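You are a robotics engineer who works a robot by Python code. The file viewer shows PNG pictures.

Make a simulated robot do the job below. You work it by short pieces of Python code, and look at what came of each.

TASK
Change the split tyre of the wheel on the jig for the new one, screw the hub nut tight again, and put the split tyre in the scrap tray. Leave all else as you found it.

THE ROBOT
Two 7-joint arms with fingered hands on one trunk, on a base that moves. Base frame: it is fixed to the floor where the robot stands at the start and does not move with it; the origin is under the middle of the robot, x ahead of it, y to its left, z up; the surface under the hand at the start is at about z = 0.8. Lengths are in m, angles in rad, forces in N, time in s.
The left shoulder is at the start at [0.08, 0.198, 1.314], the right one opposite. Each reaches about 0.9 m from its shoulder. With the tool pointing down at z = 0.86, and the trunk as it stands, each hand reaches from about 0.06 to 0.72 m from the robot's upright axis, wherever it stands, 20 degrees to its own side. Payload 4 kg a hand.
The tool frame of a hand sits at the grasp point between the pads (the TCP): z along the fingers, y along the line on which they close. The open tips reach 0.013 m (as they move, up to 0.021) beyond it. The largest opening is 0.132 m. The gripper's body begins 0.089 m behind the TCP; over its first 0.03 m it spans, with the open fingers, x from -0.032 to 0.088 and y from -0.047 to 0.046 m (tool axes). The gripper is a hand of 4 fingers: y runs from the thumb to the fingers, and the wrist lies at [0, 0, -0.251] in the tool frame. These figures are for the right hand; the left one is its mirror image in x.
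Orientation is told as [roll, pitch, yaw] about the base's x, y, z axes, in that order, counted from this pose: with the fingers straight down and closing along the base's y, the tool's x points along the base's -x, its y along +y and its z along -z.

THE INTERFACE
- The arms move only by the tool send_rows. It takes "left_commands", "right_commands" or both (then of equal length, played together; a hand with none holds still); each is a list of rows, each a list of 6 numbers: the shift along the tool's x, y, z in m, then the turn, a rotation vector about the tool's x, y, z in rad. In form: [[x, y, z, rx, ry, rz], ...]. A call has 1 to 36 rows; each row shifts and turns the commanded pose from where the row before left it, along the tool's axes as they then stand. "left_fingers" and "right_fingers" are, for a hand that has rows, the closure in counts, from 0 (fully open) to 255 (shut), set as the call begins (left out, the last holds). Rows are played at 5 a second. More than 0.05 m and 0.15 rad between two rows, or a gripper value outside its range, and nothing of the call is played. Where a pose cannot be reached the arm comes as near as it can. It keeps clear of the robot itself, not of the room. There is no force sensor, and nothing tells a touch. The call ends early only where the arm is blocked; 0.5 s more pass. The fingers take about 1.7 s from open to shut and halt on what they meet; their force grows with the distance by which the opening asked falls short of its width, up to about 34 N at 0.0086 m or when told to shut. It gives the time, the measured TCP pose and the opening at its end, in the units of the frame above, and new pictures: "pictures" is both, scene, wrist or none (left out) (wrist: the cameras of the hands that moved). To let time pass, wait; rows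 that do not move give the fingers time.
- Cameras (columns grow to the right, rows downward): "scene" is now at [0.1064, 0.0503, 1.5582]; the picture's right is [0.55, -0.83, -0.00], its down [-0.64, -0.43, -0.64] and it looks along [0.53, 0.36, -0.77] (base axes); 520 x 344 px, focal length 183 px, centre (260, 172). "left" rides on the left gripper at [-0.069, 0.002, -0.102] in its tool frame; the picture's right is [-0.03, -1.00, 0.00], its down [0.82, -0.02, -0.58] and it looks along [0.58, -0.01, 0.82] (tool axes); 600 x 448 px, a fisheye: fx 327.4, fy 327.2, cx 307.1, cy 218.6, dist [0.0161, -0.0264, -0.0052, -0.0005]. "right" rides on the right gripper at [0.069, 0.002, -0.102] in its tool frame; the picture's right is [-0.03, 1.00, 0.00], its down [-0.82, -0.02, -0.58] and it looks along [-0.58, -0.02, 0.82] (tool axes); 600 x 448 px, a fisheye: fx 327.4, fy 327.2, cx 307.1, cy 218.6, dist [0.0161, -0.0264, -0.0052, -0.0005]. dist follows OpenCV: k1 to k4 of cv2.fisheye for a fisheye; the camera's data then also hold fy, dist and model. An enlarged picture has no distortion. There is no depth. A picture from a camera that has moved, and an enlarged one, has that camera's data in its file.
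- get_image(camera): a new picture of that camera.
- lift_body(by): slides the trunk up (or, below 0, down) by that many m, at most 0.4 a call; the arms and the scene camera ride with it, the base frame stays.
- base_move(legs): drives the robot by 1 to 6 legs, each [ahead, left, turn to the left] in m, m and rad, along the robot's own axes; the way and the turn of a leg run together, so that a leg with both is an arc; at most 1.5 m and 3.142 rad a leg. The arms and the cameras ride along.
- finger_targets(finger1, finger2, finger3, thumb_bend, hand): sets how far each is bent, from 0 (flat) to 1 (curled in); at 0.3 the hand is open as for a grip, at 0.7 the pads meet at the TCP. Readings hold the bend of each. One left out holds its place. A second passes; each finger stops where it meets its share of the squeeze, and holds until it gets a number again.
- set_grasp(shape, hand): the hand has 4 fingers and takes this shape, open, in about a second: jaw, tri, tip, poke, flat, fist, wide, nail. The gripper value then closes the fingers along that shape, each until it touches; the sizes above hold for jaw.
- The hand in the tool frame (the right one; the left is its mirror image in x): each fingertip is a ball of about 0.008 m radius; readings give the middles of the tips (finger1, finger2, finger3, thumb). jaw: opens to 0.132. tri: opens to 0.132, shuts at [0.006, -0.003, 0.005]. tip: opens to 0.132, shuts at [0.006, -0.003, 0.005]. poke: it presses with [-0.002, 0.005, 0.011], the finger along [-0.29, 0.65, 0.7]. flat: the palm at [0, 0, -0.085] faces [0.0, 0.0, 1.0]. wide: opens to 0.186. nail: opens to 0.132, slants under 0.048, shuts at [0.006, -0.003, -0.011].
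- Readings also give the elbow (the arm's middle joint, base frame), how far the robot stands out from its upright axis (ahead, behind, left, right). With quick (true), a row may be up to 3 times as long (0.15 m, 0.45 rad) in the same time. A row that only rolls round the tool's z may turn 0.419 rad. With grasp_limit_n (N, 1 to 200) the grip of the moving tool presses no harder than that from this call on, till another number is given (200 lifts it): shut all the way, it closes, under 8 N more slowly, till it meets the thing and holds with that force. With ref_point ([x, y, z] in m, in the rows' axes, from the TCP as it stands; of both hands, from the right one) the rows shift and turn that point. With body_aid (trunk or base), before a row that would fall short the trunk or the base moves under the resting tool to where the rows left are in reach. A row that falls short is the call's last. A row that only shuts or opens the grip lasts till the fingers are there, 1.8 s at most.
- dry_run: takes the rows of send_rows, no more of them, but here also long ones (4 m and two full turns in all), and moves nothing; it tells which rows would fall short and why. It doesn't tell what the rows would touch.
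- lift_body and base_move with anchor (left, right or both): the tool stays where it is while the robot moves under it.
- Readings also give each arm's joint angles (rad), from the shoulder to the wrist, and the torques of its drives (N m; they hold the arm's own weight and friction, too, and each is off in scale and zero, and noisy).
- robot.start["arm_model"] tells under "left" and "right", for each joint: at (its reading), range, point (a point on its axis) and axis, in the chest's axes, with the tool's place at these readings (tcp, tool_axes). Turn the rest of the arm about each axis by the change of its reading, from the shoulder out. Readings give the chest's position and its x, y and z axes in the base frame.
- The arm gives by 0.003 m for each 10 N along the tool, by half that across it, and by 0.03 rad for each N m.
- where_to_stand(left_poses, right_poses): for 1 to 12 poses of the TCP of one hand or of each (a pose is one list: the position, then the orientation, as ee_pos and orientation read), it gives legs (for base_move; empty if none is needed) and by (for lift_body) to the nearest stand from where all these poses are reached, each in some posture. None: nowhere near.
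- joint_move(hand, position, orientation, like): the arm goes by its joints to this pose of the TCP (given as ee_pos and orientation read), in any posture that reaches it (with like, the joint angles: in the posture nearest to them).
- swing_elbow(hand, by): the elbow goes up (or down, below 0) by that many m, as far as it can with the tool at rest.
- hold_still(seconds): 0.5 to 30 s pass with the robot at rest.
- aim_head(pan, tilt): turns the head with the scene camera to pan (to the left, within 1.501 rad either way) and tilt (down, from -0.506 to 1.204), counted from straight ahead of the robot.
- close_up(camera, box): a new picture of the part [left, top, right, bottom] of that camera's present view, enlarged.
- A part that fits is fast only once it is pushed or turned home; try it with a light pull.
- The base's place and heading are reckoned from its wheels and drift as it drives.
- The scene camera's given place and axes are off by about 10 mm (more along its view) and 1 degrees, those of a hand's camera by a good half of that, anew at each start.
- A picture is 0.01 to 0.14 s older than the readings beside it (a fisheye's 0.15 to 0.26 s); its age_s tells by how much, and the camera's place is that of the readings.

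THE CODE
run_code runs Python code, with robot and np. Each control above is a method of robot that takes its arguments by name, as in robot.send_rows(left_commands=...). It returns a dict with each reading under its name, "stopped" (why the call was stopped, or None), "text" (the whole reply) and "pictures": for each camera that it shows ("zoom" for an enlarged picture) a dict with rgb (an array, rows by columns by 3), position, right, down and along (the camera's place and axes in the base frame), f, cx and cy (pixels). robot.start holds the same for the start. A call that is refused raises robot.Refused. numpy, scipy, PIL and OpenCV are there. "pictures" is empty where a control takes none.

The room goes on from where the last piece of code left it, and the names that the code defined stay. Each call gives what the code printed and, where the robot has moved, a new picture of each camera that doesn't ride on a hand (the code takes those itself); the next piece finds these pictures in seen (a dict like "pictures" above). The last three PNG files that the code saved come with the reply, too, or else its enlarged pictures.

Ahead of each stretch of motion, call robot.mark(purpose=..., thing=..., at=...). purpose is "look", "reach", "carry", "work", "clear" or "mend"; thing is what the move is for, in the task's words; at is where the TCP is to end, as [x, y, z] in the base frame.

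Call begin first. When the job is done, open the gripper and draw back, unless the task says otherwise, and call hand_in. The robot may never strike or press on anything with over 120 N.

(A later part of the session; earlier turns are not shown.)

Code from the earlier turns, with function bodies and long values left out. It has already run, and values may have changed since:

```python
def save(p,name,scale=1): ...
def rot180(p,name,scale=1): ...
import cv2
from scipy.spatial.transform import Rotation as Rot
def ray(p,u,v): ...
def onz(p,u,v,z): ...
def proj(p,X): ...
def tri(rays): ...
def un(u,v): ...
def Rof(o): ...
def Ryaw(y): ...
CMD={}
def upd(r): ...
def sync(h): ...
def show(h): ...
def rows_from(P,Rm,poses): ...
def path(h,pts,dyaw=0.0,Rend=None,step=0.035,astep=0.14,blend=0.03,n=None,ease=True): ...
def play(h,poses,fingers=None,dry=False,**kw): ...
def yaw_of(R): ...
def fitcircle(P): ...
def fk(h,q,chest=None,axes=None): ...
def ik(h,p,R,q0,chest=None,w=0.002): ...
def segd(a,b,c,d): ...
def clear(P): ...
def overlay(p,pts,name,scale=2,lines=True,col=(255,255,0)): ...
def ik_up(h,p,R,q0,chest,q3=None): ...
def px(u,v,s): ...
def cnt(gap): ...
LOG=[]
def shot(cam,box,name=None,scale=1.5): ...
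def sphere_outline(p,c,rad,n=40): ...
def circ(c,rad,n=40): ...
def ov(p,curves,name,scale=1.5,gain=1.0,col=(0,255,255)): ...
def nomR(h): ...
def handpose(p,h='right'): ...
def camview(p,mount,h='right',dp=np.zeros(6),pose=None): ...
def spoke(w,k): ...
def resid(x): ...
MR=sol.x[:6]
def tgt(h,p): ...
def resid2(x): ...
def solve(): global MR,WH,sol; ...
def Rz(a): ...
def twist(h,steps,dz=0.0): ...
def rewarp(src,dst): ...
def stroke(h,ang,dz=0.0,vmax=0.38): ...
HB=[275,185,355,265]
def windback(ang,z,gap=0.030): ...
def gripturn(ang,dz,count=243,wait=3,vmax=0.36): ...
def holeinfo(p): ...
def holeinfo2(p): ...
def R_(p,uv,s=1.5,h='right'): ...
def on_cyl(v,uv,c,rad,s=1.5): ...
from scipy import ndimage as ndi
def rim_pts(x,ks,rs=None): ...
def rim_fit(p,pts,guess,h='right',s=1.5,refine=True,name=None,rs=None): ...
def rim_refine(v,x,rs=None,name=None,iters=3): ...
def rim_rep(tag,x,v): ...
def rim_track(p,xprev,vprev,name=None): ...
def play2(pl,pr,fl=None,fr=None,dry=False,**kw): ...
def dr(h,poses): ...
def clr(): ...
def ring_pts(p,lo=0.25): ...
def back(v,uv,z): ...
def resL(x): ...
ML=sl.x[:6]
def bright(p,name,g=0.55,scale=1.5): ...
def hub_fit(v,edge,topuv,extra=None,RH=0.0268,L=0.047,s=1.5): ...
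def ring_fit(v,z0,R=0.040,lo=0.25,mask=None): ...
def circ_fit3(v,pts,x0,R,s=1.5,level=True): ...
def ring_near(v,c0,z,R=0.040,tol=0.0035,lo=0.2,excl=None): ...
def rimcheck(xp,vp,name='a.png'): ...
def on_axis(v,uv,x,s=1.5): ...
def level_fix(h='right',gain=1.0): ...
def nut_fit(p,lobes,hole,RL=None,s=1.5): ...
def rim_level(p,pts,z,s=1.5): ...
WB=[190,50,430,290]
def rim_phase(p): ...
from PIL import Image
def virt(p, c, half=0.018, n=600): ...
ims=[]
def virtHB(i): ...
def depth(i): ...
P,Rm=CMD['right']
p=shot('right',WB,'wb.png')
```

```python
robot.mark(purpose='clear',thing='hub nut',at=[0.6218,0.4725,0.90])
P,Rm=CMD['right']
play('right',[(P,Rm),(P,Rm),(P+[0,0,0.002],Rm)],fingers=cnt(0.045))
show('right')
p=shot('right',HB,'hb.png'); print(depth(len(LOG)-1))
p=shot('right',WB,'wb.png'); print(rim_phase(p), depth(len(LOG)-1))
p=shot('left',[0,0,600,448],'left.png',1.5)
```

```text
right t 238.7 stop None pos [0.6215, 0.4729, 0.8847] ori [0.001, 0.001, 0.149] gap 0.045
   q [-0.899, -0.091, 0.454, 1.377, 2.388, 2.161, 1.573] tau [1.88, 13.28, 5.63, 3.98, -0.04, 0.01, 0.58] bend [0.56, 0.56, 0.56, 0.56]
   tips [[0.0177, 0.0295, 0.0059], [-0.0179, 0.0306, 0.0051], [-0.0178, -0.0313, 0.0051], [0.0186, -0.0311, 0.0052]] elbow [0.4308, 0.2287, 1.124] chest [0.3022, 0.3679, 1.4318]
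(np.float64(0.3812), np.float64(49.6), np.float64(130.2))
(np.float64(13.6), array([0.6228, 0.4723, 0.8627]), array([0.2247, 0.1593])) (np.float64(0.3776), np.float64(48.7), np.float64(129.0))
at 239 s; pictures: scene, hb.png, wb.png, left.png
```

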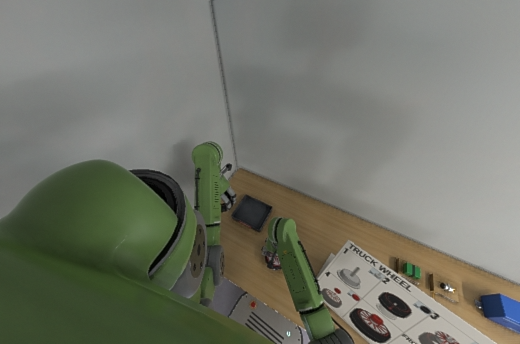

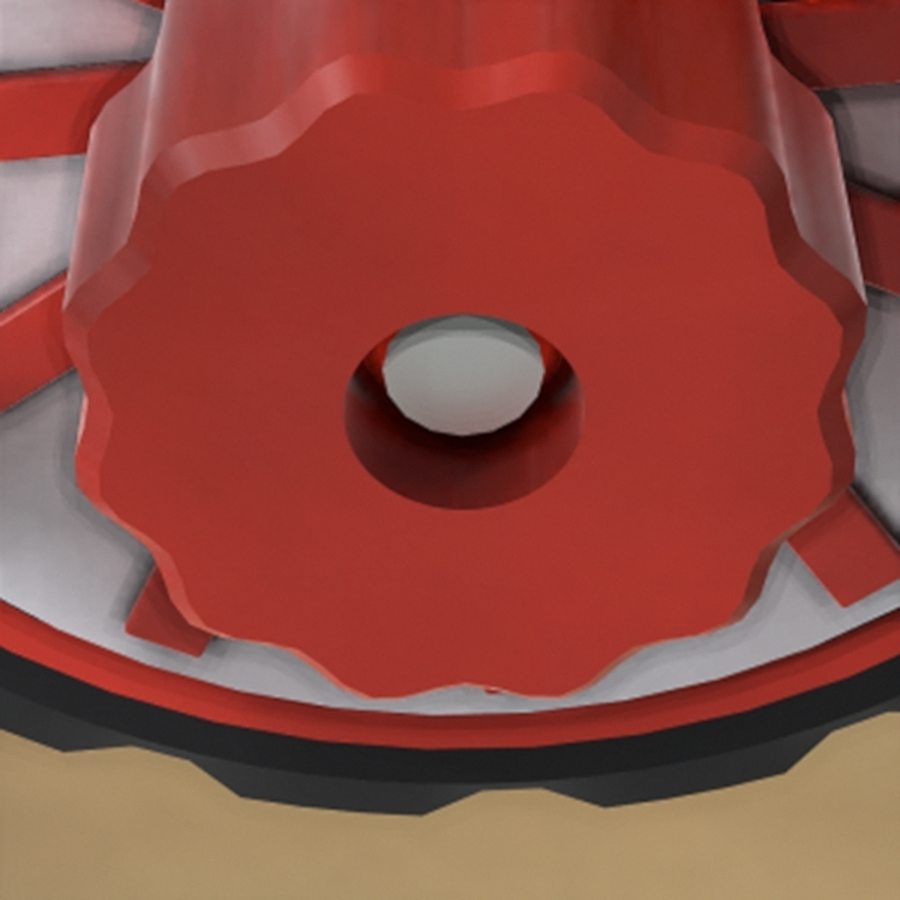

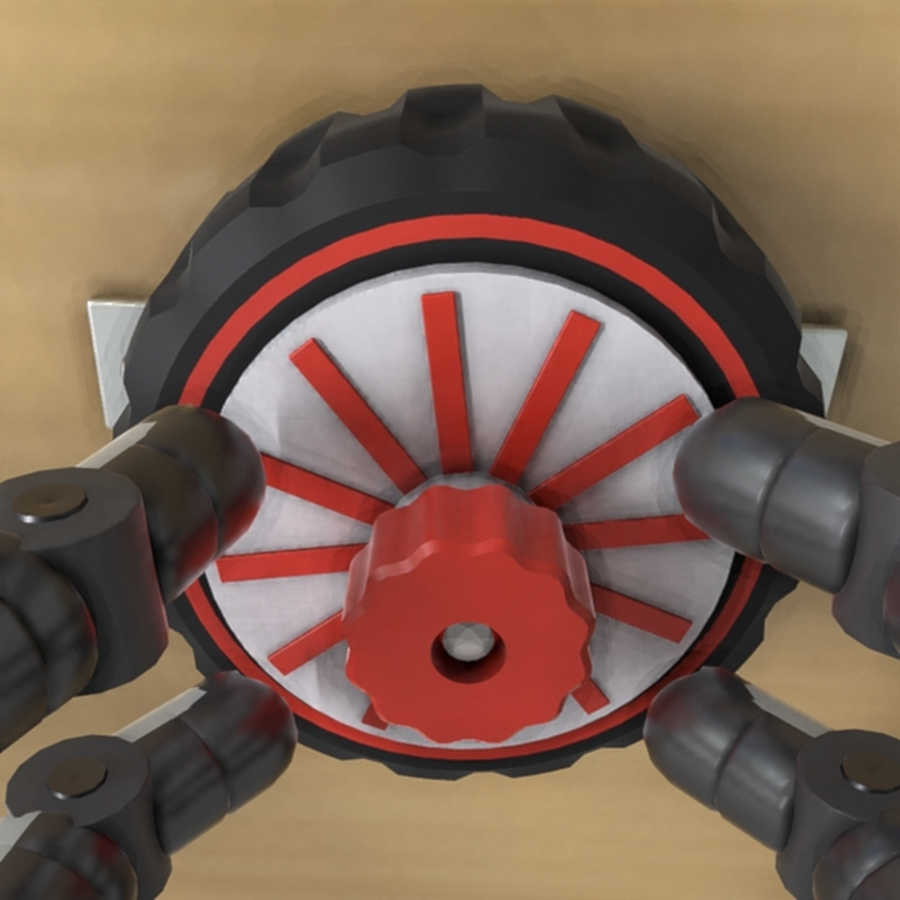

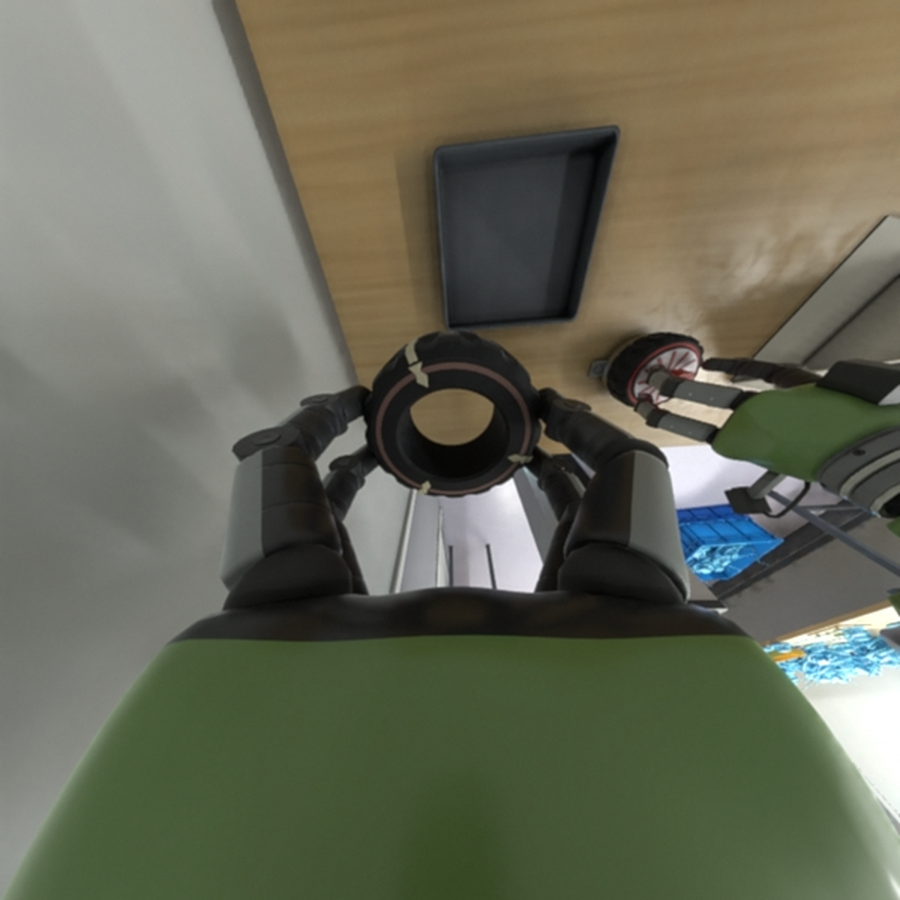

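```python
from scipy.optimize import least_squares
def edgefit(i,dbg=None):
    p=LOG[i]; v=camview(p,MR); im=np.asarray(p['rgb']).astype(float); s=p['f']/2238
    g=cv2.GaussianBlur(im,(0,0),1.0 if s>0.9 else 0.6)
    c0=proj(v,np.r_[v['e'][:2],0.885])[0]
    grey=((g[...,1]>0.7*g[...,0])&(g[...,1]>60)).astype(np.uint8); n,lab,st,ce=cv2.connectedComponentsWithStats(grey)
    k=min([k for k in range(1,n) if st[k,4]>1500*s*s],key=lambda k:np.hypot(*(ce[k]-c0))); cs=ce[k]
    z0=0.885; C=onz(v,cs[0],cs[1]+30*s,z0)
    def edges(C,R,angs,chan,span):
        out=[]
        for a in angs:
            r=R+np.linspace(-span,span,81); X=C+np.outer(r,[np.cos(a),np.sin(a),0]); uv=proj(v,X)
            pr=ndi.map_coordinates(chan,[uv[:,1],uv[:,0]],order=3); d=np.gradient(pr); k=np.argmax(d[4:-4])+4
            w=np.clip(d-0.5*d[k],0,None); lo=k; hi=k
            while lo>0 and w[lo-1]>0: lo-=1
            while hi<80 and w[hi+1]>0: hi+=1
            rr=(r[lo:hi+1]*w[lo:hi+1]).sum()/max(w[lo:hi+1].sum(),1e-9); out.append(C[:2]+rr*np.array([np.cos(a),np.sin(a)]))
        return np.array(out)
    def fc(P,C,R):
        x=least_squares(lambda x:(np.hypot(*(P-x[:2]).T)-x[2])*1e3,np.r_[C[:2],R],loss='cauchy',f_scale=0.03,x_scale=1e-3).x; return np.r_[x[:2],z0],x[2],np.median(abs(np.hypot(*(P-x[:2]).T)-x[2]))*1e3
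    aw=C[:2]-v['position'][:2]; a0=np.arctan2(aw[1],aw[0])
    R=0.0043
    ch=g[...,0]-g[...,1]
    for span in (0.0009,0.0005,0.0003):
        P=edges(C,R,a0+np.radians(np.r_[np.arange(-110,111,3),np.arange(160,201,2)]),ch,span); C,R,e1=fc(P,C,R)
    u=np.array([np.cos(a0),np.sin(a0),0]); Cs=C-u*0.002; Rs=0.003
    for span in (0.001,0.0005,0.0003):
        Ps=edges(Cs,Rs,a0+np.radians(np.arange(-100,101,2)),-g[...,1],span); Cs,Rs,e2=fc(Ps,Cs,Rs)
    o=v['position']; H=o[2]-z0; L=np.linalg.norm(C[:2]-o[:2]); off=(C-Cs)@u
    d=H*off/(L-off)
    return np.round([d*1e3*0.0043/R,R*1e3,Rs*1e3,Rs/R,e1,e2,yaw_of(v['Rt'])],3)
for i in (3,5,12,13,10,15,16,135,137,139,141,143,145,147,149,151,153,140,142,144,146,148,150,152,154):
    try: print(i,LOG[i]['f']>2000,edgefit(i))
    except Exception as e: print(i,'fail',e)
```

```text
3 False [ 2.827  4.401  2.984  0.678  0.009  0.01  -0.998]
5 False [ 2.794  4.461  3.005  0.674  0.01   0.012 -0.998]
12 False [ 3.026  4.462  3.002  0.673  0.008  0.011 -0.999]
13 False [ 3.014  4.5    3.023  0.672  0.012  0.012 -0.999]
10 True [3.031 4.49  2.958 0.659 0.008 0.014 0.566]
15 True [ 3.98   4.561  2.966  0.65   0.008  0.014 -1.881]
16 True [ 4.004  4.476  2.916  0.652  0.005  0.014 -1.056]
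135 True [ 4.499  4.588  2.977  0.649  0.006  0.014 -0.999]
137 True [ 4.54   4.524  2.953  0.653  0.007  0.013 -1.629]
139 True [ 3.334  4.534  2.966  0.654  0.007  0.011 -1.003]
141 True [ 3.389  4.572  2.999  0.656  0.005  0.013 -1.633]
143 True [2.832 4.475 2.952 0.66  0.007 0.014 1.651]
145 True [2.76  4.502 2.976 0.661 0.006 0.014 0.955]
147 True [2.719 4.51  2.982 0.661 0.009 0.013 0.705]
149 True [2.672 4.497 2.968 0.66  0.007 0.014 0.454]
151 True [2.658 4.478 2.952 0.659 0.007 0.015 0.157]
153 True [2.742 4.482 2.962 0.661 0.005 0.013 0.149]
140 False [ 3.334  4.498  3.014  0.67   0.014  0.013 -1.003]
142 False [ 3.401  4.531  3.037  0.67   0.012  0.015 -1.633]
144 False [2.885 4.444 3.016 0.679 0.012 0.009 1.651]
146 False [2.772 4.468 3.029 0.678 0.016 0.009 0.955]
148 False [2.717 4.481 3.031 0.676 0.01  0.013 0.705]
150 False [2.629 4.459 3.018 0.677 0.013 0.011 0.454]
152 False [2.631 4.441 2.995 0.674 0.011 0.014 0.157]
154 False [2.749 4.436 3.015 0.68  0.007 0.01  0.149]
at 239 s; pictures: none, as the robot has not moved
```

```python
pt=shot('left',[280,90,420,230],'tray_l.png',1.5)
ps=shot('scene',[222,183,282,243],'tray_s.png',1.5)
pty=shot('left',[225,200,385,360],'tyre_l.png',1.5)
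```

```text
at 239 s; pictures: tray_l.png, tray_s.png, tyre_l.png
```

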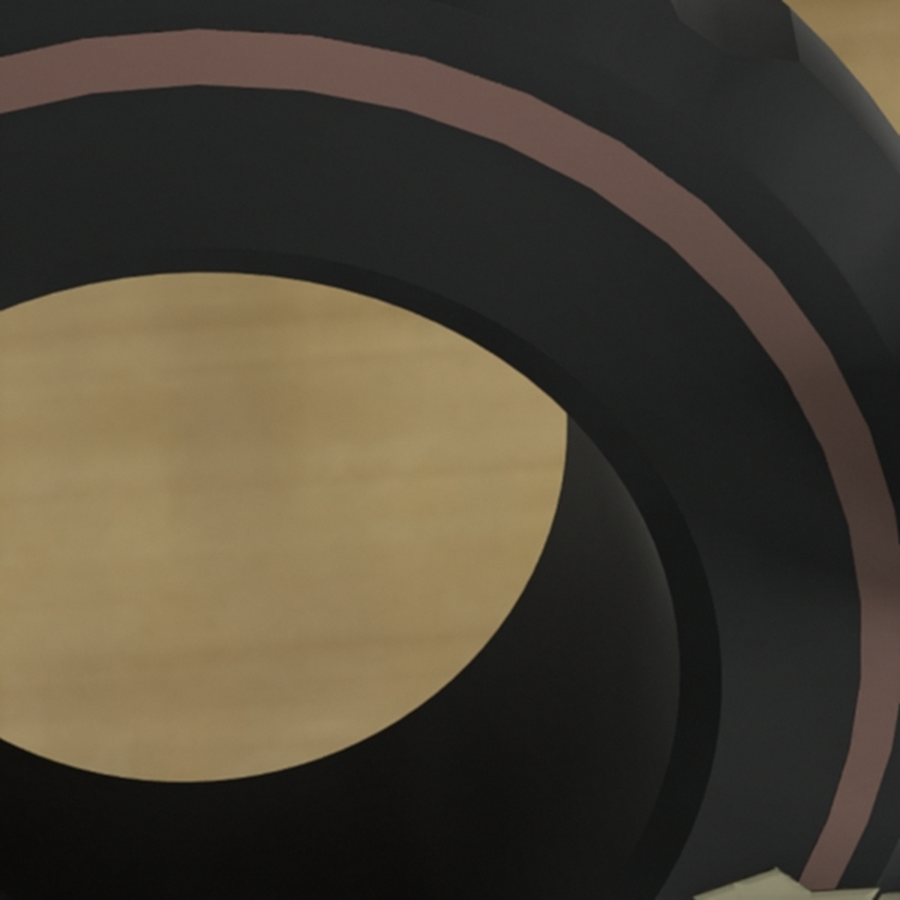

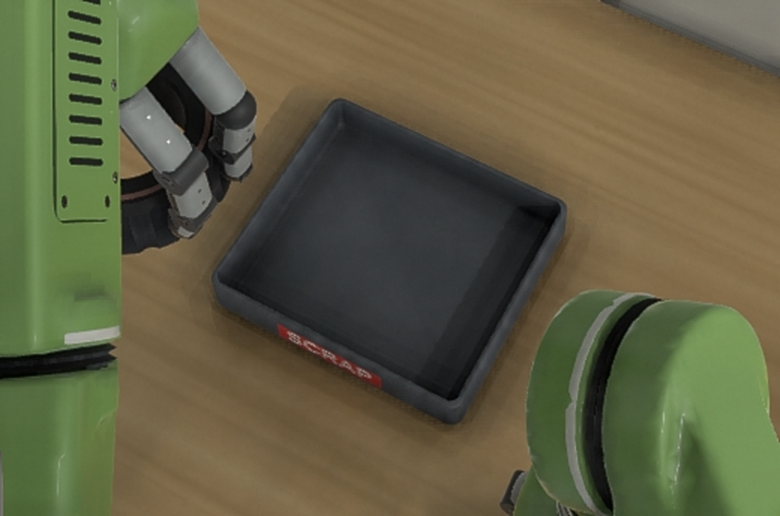

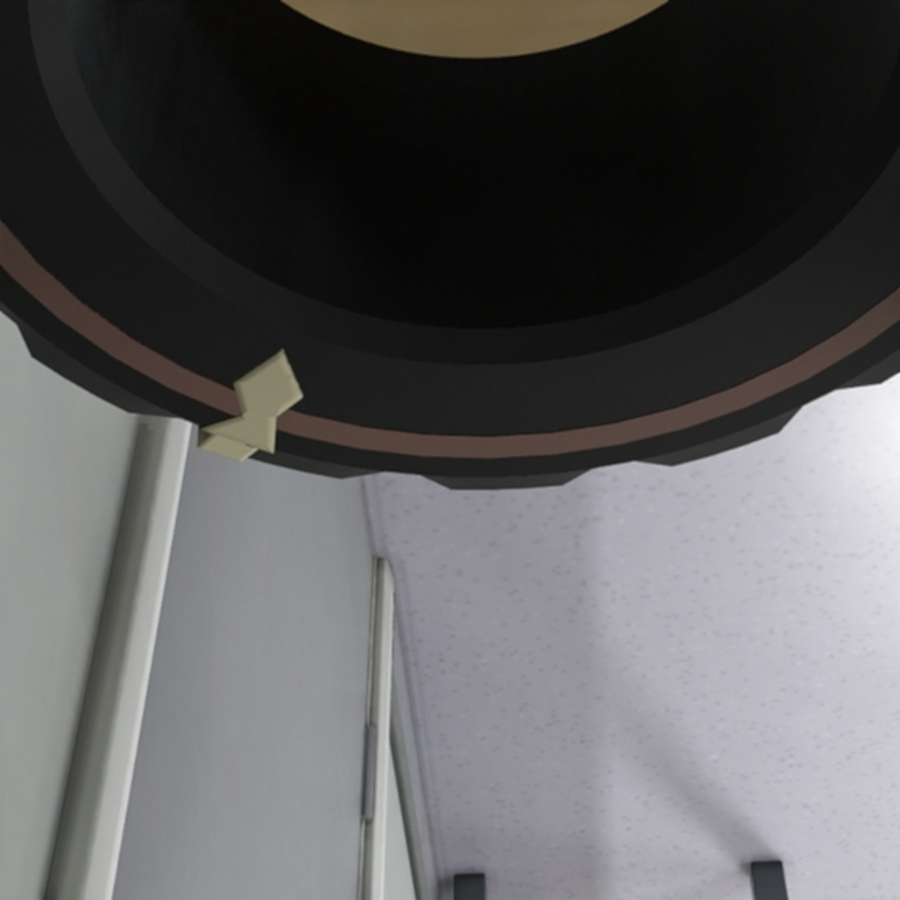

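```python
pw=LOG[-4]; print(pw['f'],pw['rgb'].shape)
vw=camview(pw,ML,'left')
Lc=[(435,148),(619,126),(577,320),(446,327)]
Sc=[(338,100),(566,203),(460,408),(214,274)]
for a,b in zip(Lc,Sc):
    X,e=tri([ray(vw,*px(*a,1.5)),ray(ps,*px(*b,1.5))]); print(np.round(X,4),np.round(e,4),'left only z=.83',np.round(onz(vw,*px(*a,1.5),0.83),4),'scene only',np.round(onz(ps,*px(*b,1.5),0.83),4))
pt=shot('left',[270,0,440,100],'tray_l.png',1.5)
pty=shot('left',[150,20,460,300],'tyre_l.png',1.5)
```

```text
139.9 (600, 600, 3)
[0.8033 0.778  0.857 ] [0.001 0.001] left only z=.83 [0.8117 0.7794 0.83  ] scene only [0.8175 0.7896 0.83  ]
[0.8227 0.6259 0.8494] [0.0031 0.0031] left only z=.83 [0.8271 0.6178 0.83  ] scene only [0.8361 0.6307 0.83  ]
[0.6854 0.6087 0.8489] [0.0023 0.0023] left only z=.83 [0.6823 0.6    0.83  ] scene only [0.6939 0.612  0.83  ]
[0.6731 0.768  0.8512] [0.0001 0.0001] left only z=.83 [0.6711 0.7681 0.83  ] scene only [0.6799 0.7771 0.83  ]
at 239 s; pictures: tray_l.png, tyre_l.png
```

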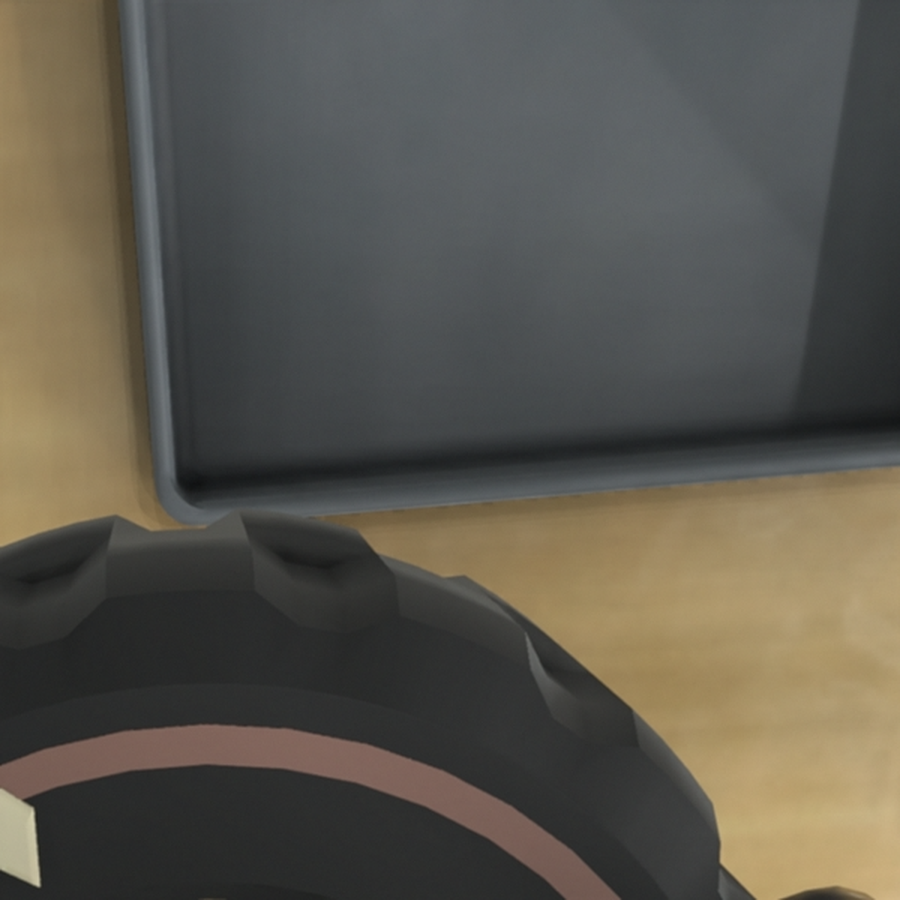

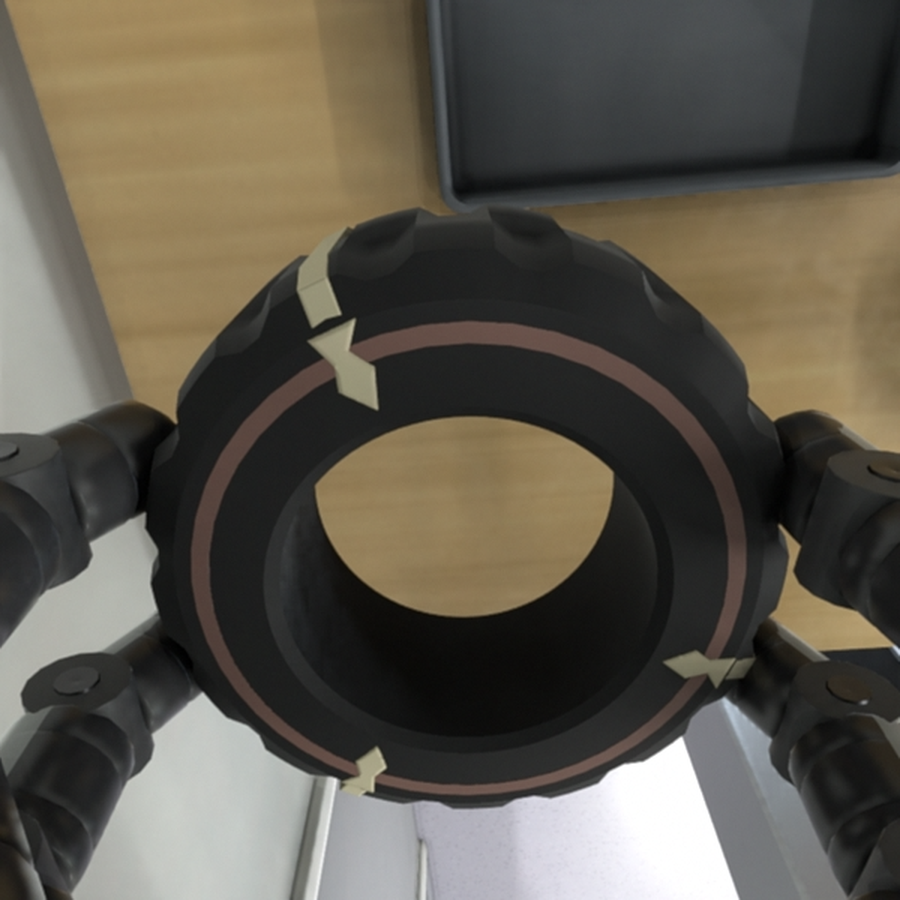

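```python
v=camview(pty,ML,'left'); im=np.asarray(pty['rgb']).astype(float)
m=((im[...,0]-im[...,1]>12)&(abs(im[...,1]-im[...,2])<9)&(im[...,0]>45)); m[:200]=0; m[540:]=0; m[:,:120]=0; m[:,505:]=0
ys,xs=np.nonzero(m); rays=np.array([ray(v,x,y)[1] for x,y in zip(xs[::5],ys[::5])]); o=v['position']
# ring radius from the new tyre on the wheel
pwb=LOG[154]; vr=camview(pwb,MR)
Pn=np.array([onz(vr,*px(*q,1.5),0.859) for q in [(467,226),(300,275),(630,272),(197,390),(738,385),(465,753)]])
print('new ring r',np.round(np.hypot(*(Pn[:,:2]-[0.6226,0.4724]).T),4))
RR=np.hypot(*(Pn[:,:2]-[0.6226,0.4724]).T).mean()
def res(x):
    n=Rot.from_rotvec([x[3],x[4],0]).as_matrix()[:,2]; t=((x[:3]-o)@n)/(rays@n); X=o+rays*t[:,None]; return (np.linalg.norm(X-x[:3],axis=1)-RR)*1e3
x=least_squares(res,np.r_[v['e']+[0,0,0.01],0,0],loss='soft_l1',x_scale=[1e-3]*3+[0.02]*2).x
print('ring centre - TCP',np.round(x[:3]-v['e'],4),'tilt deg',np.degrees(x[3:]))
# wall height
for z in (0.82,0.825,0.83,0.835): print(z,np.round(onz(vw,*px(612,133,1.5),z),4))
print('floor corner',np.round(onz(vw,*px(590,150,1.5),0.804),4))
save(pw,'w.png',1.5); im2=Image.open('w.png').crop((420,110,640,340)).resize((880,920),Image.BICUBIC); im2=Image.fromarray(np.clip(np.asarray(im2)*1.8,0,255).astype(np.uint8)); im2.save('w.png')
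print(CMD['left'][0],yaw_of(CMD['left'][1]))
TC=np.array([0.748,0.691])
pl=path('left',[[TC[0],TC[1],0.93],[TC[0],TC[1],0.86]],dyaw=0.0,blend=0.06)
play('left',pl,dry=True)
pl2=pl+[(np.r_[TC,0.835],pl[-1][1])]
play('left',pl2,dry=True)
```

```text
new ring r [0.0401 0.04   0.0397 0.0398 0.0397 0.0397]
ring centre - TCP [ 0.0004 -0.0013  0.0086] tilt deg [0.1442 0.1601]
0.82 [0.8272 0.6177 0.82  ]
0.825 [0.8253 0.62   0.825 ]
0.83 [0.8234 0.6222 0.83  ]
0.835 [0.8214 0.6245 0.835 ]
floor corner [0.8231 0.6275 0.804 ]
[0.6419 0.7665 1.0375] 0.004999999999999999
left hand would fall short: row 5, 6, 7, 8, 9 (row 5: joint 6, 7 at its end (1 is at the shoulder); short by 0.013 m and 0.0 rad; another posture of the arm reaches the last pose; with body_aid the robot looks for a place from which the rows are in reach)
left fingertips at the last pose, as now bent (base frame): [[0.763, 0.739, 0.857], [0.727, 0.738, 0.858], [0.728, 0.637, 0.857], [0.764, 0.636, 0.857]]
left hand would fall short: row 5, 6, 7, 8, 9, 10 (row 5: joint 6, 7 at its end (1 is at the shoulder); short by 0.013 m and 0.0 rad; another posture of the arm reaches the last pose; with body_aid the robot looks for a place from which the rows are in reach)
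left fingertips at the last pose, as now bent (base frame): [[0.763, 0.739, 0.832], [0.727, 0.738, 0.833], [0.728, 0.637, 0.832], [0.764, 0.636, 0.832]]
at 239 s; pictures: scene, w.png
```

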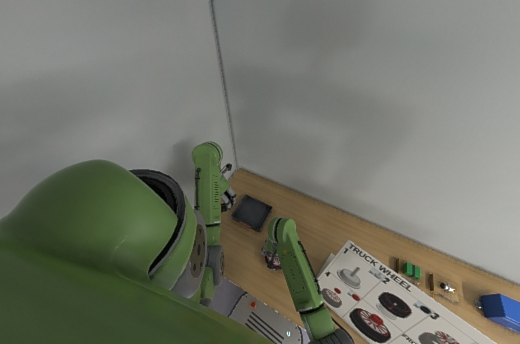

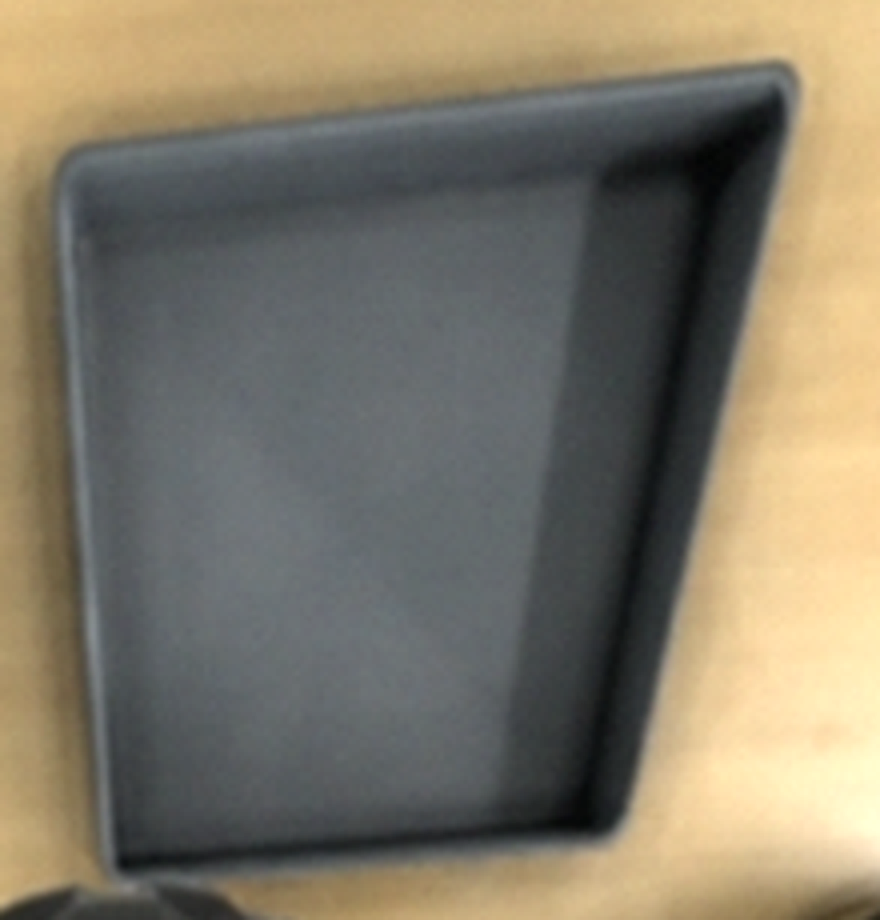

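```python
TC=np.array([0.748,0.692])
for dy in (-0.3,-0.5,-0.7):
    pl=path('left',[[TC[0],TC[1],0.93],[TC[0],TC[1],0.86]],dyaw=dy,blend=0.06)
    print(dy); play('left',pl+[(np.r_[TC,0.834],pl[-1][1])],dry=True)
pr=path('right',[[0.6226,0.4749,0.95],[0.57,0.43,1.02]],dyaw=-0.15,blend=0.04)
play('right',pr,dry=True)
```

```text
-0.3
left hand would fall short: row 6, 7, 8, 9, 10 (row 6: joint 7 at its end (1 is at the shoulder); short by 0.024 m and 0.035 rad; another posture of the arm reaches the last pose; with body_aid the robot looks for a place from which the rows are in reach)
left fingertips at the last pose, as now bent (base frame): [[0.777, 0.733, 0.831], [0.743, 0.742, 0.831], [0.713, 0.645, 0.831], [0.747, 0.634, 0.831]]
-0.5
left hand would fall short: row 7, 8, 9, 10 (row 7: joint 7 at its end (1 is at the shoulder); short by 0.032 m and 0.07 rad; another posture of the arm reaches the last pose; with body_aid the robot looks for a place from which the rows are in reach)
left fingertips at the last pose, as now bent (base frame): [[0.785, 0.726, 0.831], [0.753, 0.742, 0.831], [0.705, 0.653, 0.831], [0.736, 0.635, 0.831]]
-0.7
every row is in reach
left fingertips at the last pose, as now bent (base frame): [[0.791, 0.717, 0.831], [0.763, 0.739, 0.832], [0.698, 0.662, 0.831], [0.725, 0.638, 0.831]]
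every row is in reach
right fingertips at the last pose, as now bent (base frame): [[0.55, 0.458, 1.015], [0.586, 0.458, 1.016], [0.587, 0.397, 1.016], [0.55, 0.397, 1.016]]
at 239 s; pictures: scene
```

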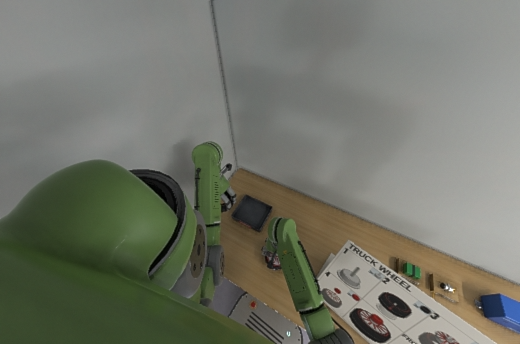

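```python
robot.mark(purpose='clear',thing='hub nut',at=[0.57,0.43,1.02])
pr=path('right',[[0.6226,0.4749,0.95],[0.57,0.43,1.02]],dyaw=-0.15,blend=0.04)
play('right',pr,fingers=cnt(0.09))
show('right')
pl=path('left',[[TC[0],TC[1],0.95],[TC[0],TC[1],0.875]],dyaw=-0.76,blend=0.06)
t=robot.dry_run(left_commands=rows_from(*CMD['left'],pl+[(np.r_[TC,0.834],pl[-1][1])]))['text']; print(t)
assert t.startswith('every row')
robot.mark(purpose='carry',thing='split tyre',at=[0.748,0.692,0.836])
play('left',pl)
show('left')
pw2=shot('left',[60,0,540,400],'l.png',1.5)
pr_=shot('right',[200,0,420,200],'r.png',1.5)
ps2=shot('scene',[222,183,312,283],'s.png',1.5)
```

```text
right t 241.4 stop None pos [0.5693, 0.4281, 1.0202] ori [0.0, 0.0, -0.003] gap 0.0885
   q [-0.939, -0.564, 1.11, 1.494, 1.922, 2.78, 1.299] tau [1.77, 7.74, 6.03, 4.11, -0.15, -0.02, 0.45] bend [0.43, 0.43, 0.43, 0.44]
   tips [[0.0182, 0.0525, 0.0058], [-0.0185, 0.0531, 0.0049], [-0.018, -0.0534, 0.005], [0.0191, -0.053, 0.0057]] elbow [0.4, 0.1936, 1.1643] chest [0.302, 0.3676, 1.4318]
every row is in reach
left fingertips at the last pose, as now bent (base frame): [[0.793, 0.714, 0.831], [0.766, 0.738, 0.831], [0.697, 0.665, 0.831], [0.722, 0.639, 0.831]]
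left t 244.4 stop None pos [0.7468, 0.6902, 0.8777] ori [0.004, 0.013, -0.751] gap 0.0852
   q [0.312, -0.103, 0.49, 1.316, 2.405, 2.108, 2.918] tau [1.44, 8.13, 11.48, 7.44, -0.1, -0.02, -0.11] bend [0.45, 0.45, 0.43, 0.45]
   tips [[-0.0179, 0.0497, 0.0049], [0.0183, 0.0493, 0.0054], [0.0184, -0.0523, 0.0048], [-0.0179, -0.0528, 0.006]] elbow [0.4531, 0.5887, 1.1241] chest [0.3027, 0.3675, 1.4318]
at 244 s; pictures: scene, l.png, r.png, s.png
```

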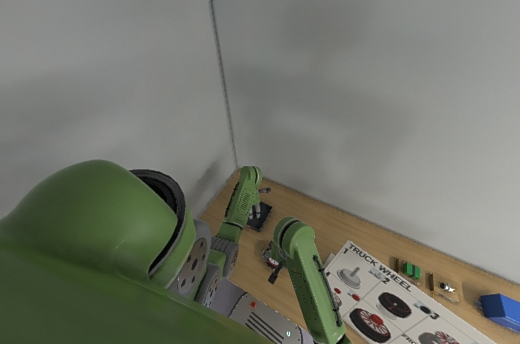

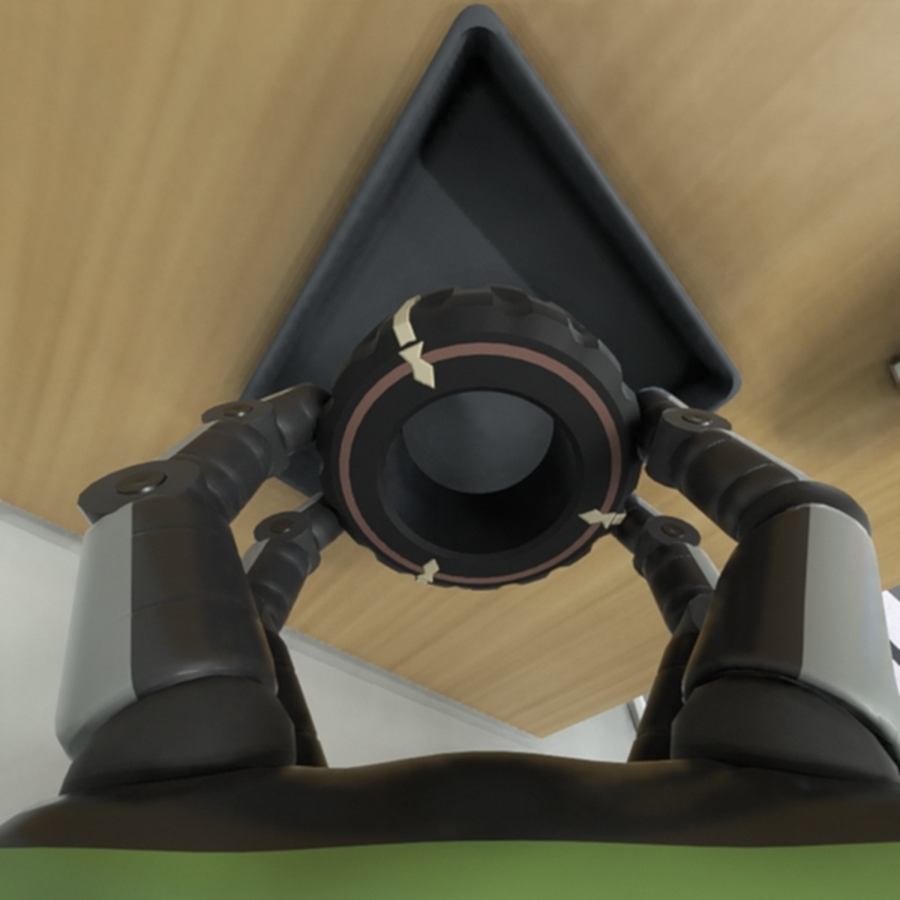

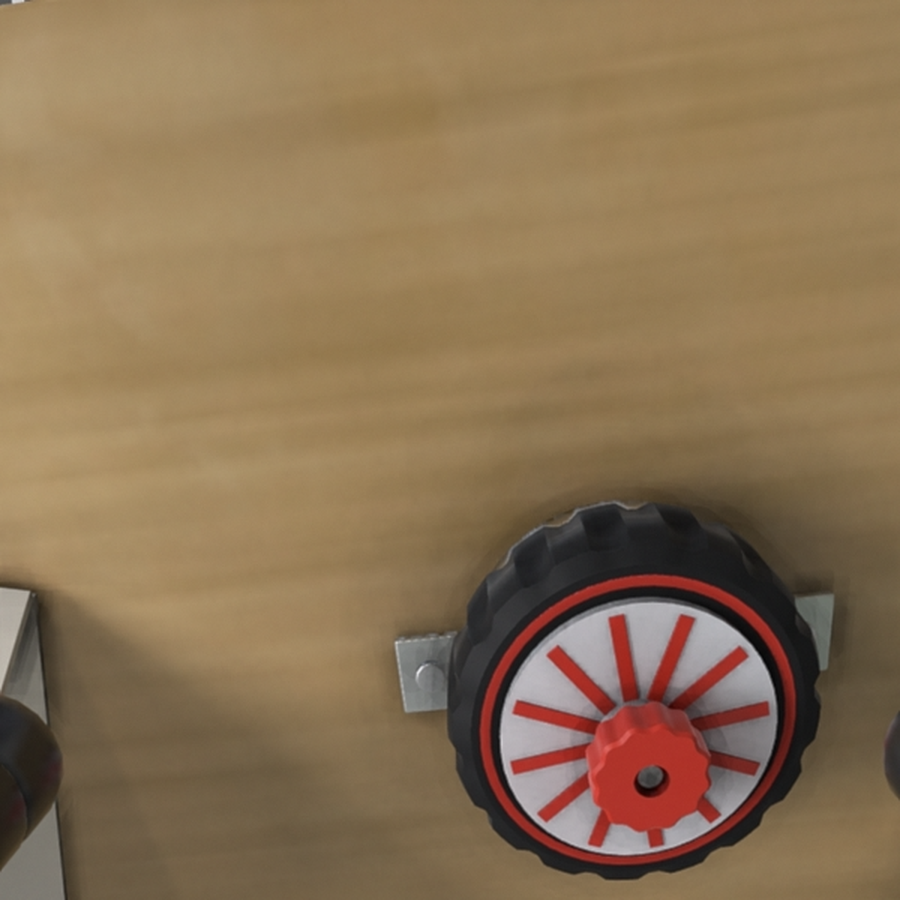

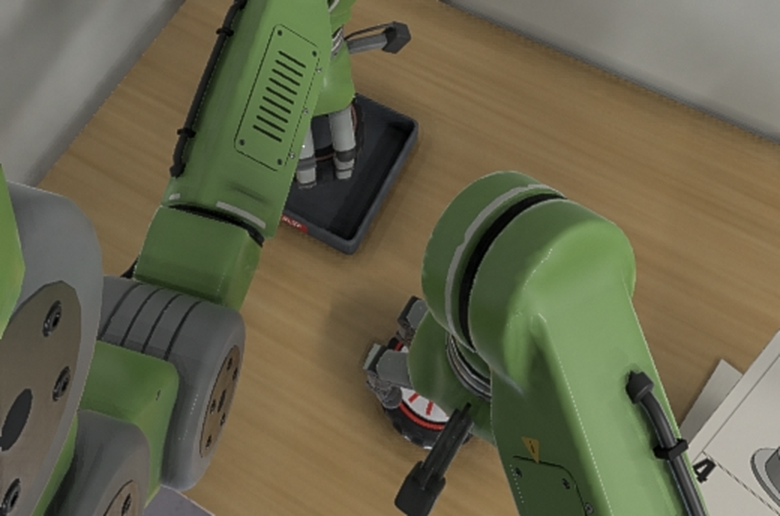

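```python
v2=camview(pw2,ML,'left')
for a,b in [((617,128),(478,6)),((576,319),(740,385))]:
    X,e=tri([ray(vw,*px(*a,1.5)),ray(v2,*px(*b,1.5))]); print(np.round(X,4),np.round(e,4))
for z in (0.825,0.83,0.835):
    print(z,[np.round(onz(v2,*px(*b,1.5),z)[:2],4) for b in [(478,28),(728,385),(455,30),(245,395),(495,15),(735,368)]])
print('floor corner',np.round(onz(v2,*px(478,62,1.5),0.804),4), np.round(v2['e'],4), CMD['left'][0])
```

```text
[0.828  0.6161 0.8241] [0.0004 0.0004]
[0.6836 0.6021 0.8287] [0.001 0.001]
0.825 [array([0.8247, 0.6185]), array([0.6848, 0.6056]), array([0.8285, 0.6232]), array([0.8159, 0.7561]), array([0.8234, 0.6137]), array([0.6898, 0.601 ])]
0.83 [array([0.8238, 0.6194]), array([0.6884, 0.607 ]), array([0.8275, 0.624 ]), array([0.8152, 0.7526]), array([0.8225, 0.6148]), array([0.6933, 0.6024])]
0.835 [array([0.8228, 0.6203]), array([0.692 , 0.6083]), array([0.8264, 0.6247]), array([0.8146, 0.7491]), array([0.8216, 0.6159]), array([0.6967, 0.6039])]
floor corner [0.8236 0.6191 0.804 ] [0.7472 0.6899 0.8768] [0.748 0.692 0.875]
at 244 s; pictures: none, as the robot has not moved
```

```python
robot.mark(purpose='carry',thing='split tyre',at=[0.748,0.692,0.836])
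P,Rm=CMD['left']
play('left',[(np.r_[0.7487,0.6928,z],Rm) for z in (0.868,0.855,0.844,0.838,0.8345)])
show('left')
pw3=shot('left',[60,0,540,400],'l.png',1.5)
def ringfit(p):
    v=camview(p,ML,'left'); im=np.asarray(p['rgb']).astype(float)
    m=((im[...,0]-im[...,1]>12)&(abs(im[...,1]-im[...,2])<9)&(im[...,0]>45))
    c=proj(v,v['e']+[0,0,0.009])[0]; Y,X=np.indices(m.shape); rr=np.linalg.norm(proj(v,v['e']+[0,0,0.009]+v['Rt'][:,1]*0.04)[0]-c)
    m&=np.hypot(X-c[0],Y-c[1])<1.25*rr
    ys,xs=np.nonzero(m); k=max(1,len(xs)//600); rays=np.array([ray(v,x,y)[1] for x,y in zip(xs[::k],ys[::k])]); o=v['position']
    def res(x):
        n=Rot.from_rotvec([x[3],x[4],0]).as_matrix()[:,2]; t=((x[:3]-o)@n)/(rays@n); X=o+rays*t[:,None]; return (np.linalg.norm(X-x[:3],axis=1)-RR)*1e3
    x=least_squares(res,np.r_[v['e']+[0,0,0.01],0,0],loss='cauchy',x_scale=[1e-3]*3+[0.02]*2).x
    return np.round(x[:3],4),np.round(x[:3]-v['e'],4),np.round(np.degrees(x[3:]),1)
print(ringfit(pw2)); print(ringfit(pw3))
```

```text
left t 245.9 stop None pos [0.747, 0.6916, 0.8375] ori [0.0, 0.011, -0.75] gap 0.0852
   q [0.319, -0.045, 0.384, 1.271, 2.484, 1.974, 2.988] tau [1.65, 7.14, 8.39, 5.06, -0.16, -0.46, -0.11] bend [0.45, 0.45, 0.43, 0.45]
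   tips [[-0.0179, 0.0497, 0.0049], [0.0183, 0.0493, 0.0054], [0.0184, -0.0523, 0.0048], [-0.0179, -0.0528, 0.006]] elbow [0.4591, 0.591, 1.1075] chest [0.303, 0.3659, 1.4265]
(array([0.7466, 0.6885, 0.8852]), array([-0.0006, -0.0014,  0.0084]), array([0.9, 0.2]))
(array([0.7461, 0.69  , 0.8454]), array([-0.0006, -0.0012,  0.0087]), array([ 0. , -0.1]))
at 246 s; pictures: scene, l.png
```

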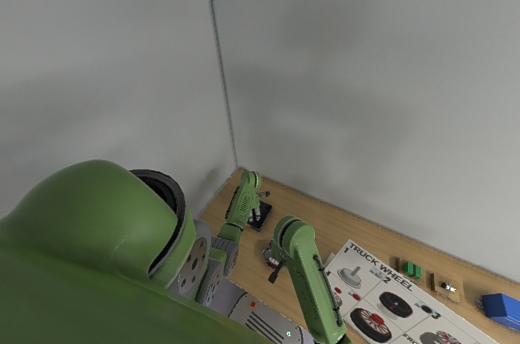

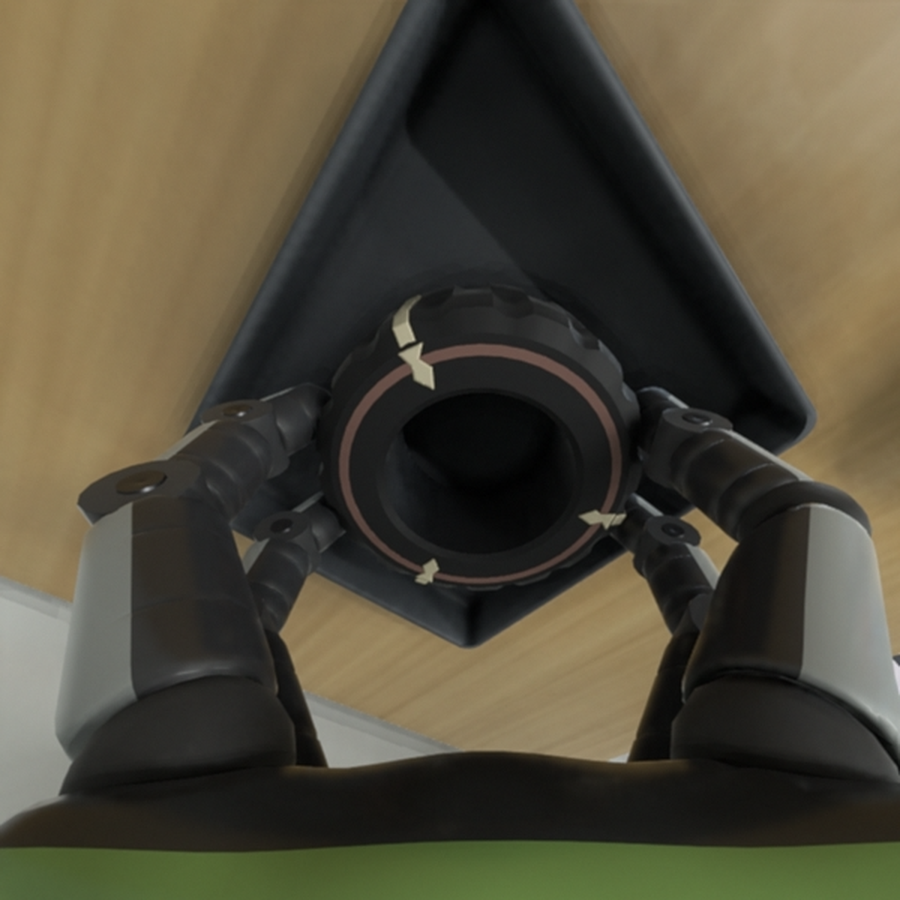

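```python
robot.mark(purpose='clear',thing='split tyre',at=[0.67,0.70,1.01])
P,Rm=CMD['left']
up=path('left',[[P[0],P[1],0.93],[0.67,0.70,1.01]],dyaw=0.0,blend=0.04,step=0.032)
ps_=[(P,Rm)]*3+up
t=robot.dry_run(left_commands=rows_from(*CMD['left'],ps_))['text']; print(t)
assert t.startswith('every row')
play('left',ps_,fingers=cnt(0.102))
show('left')
pw4=shot('left',[100,0,500,300],'l.png',1.5)
ps3=shot('scene',[200,160,520,344],'s.png',2.5)
```

```text
every row is in reach
left fingertips at the last pose, as now bent (base frame): [[0.714, 0.721, 1.007], [0.687, 0.745, 1.006], [0.618, 0.672, 1.007], [0.644, 0.646, 1.005]]
left t 250.4 stop None pos [0.6672, 0.6987, 1.0118] ori [0.005, 0.013, -0.75] gap 0.1023
   q [0.414, -0.56, 1.084, 1.499, 1.953, 2.728, 2.361] tau [1.32, 4.64, 11.69, 6.51, -0.17, 0.02, -0.17] bend [0.39, 0.39, 0.39, 0.39]
   tips [[-0.0184, 0.0588, 0.0047], [0.0184, 0.0582, 0.0059], [0.0167, -0.0591, 0.0047], [-0.0191, -0.0598, 0.005]] elbow [0.4044, 0.5738, 1.1632] chest [0.3023, 0.3675, 1.4316]
at 250 s; pictures: scene, l.png, s.png
```

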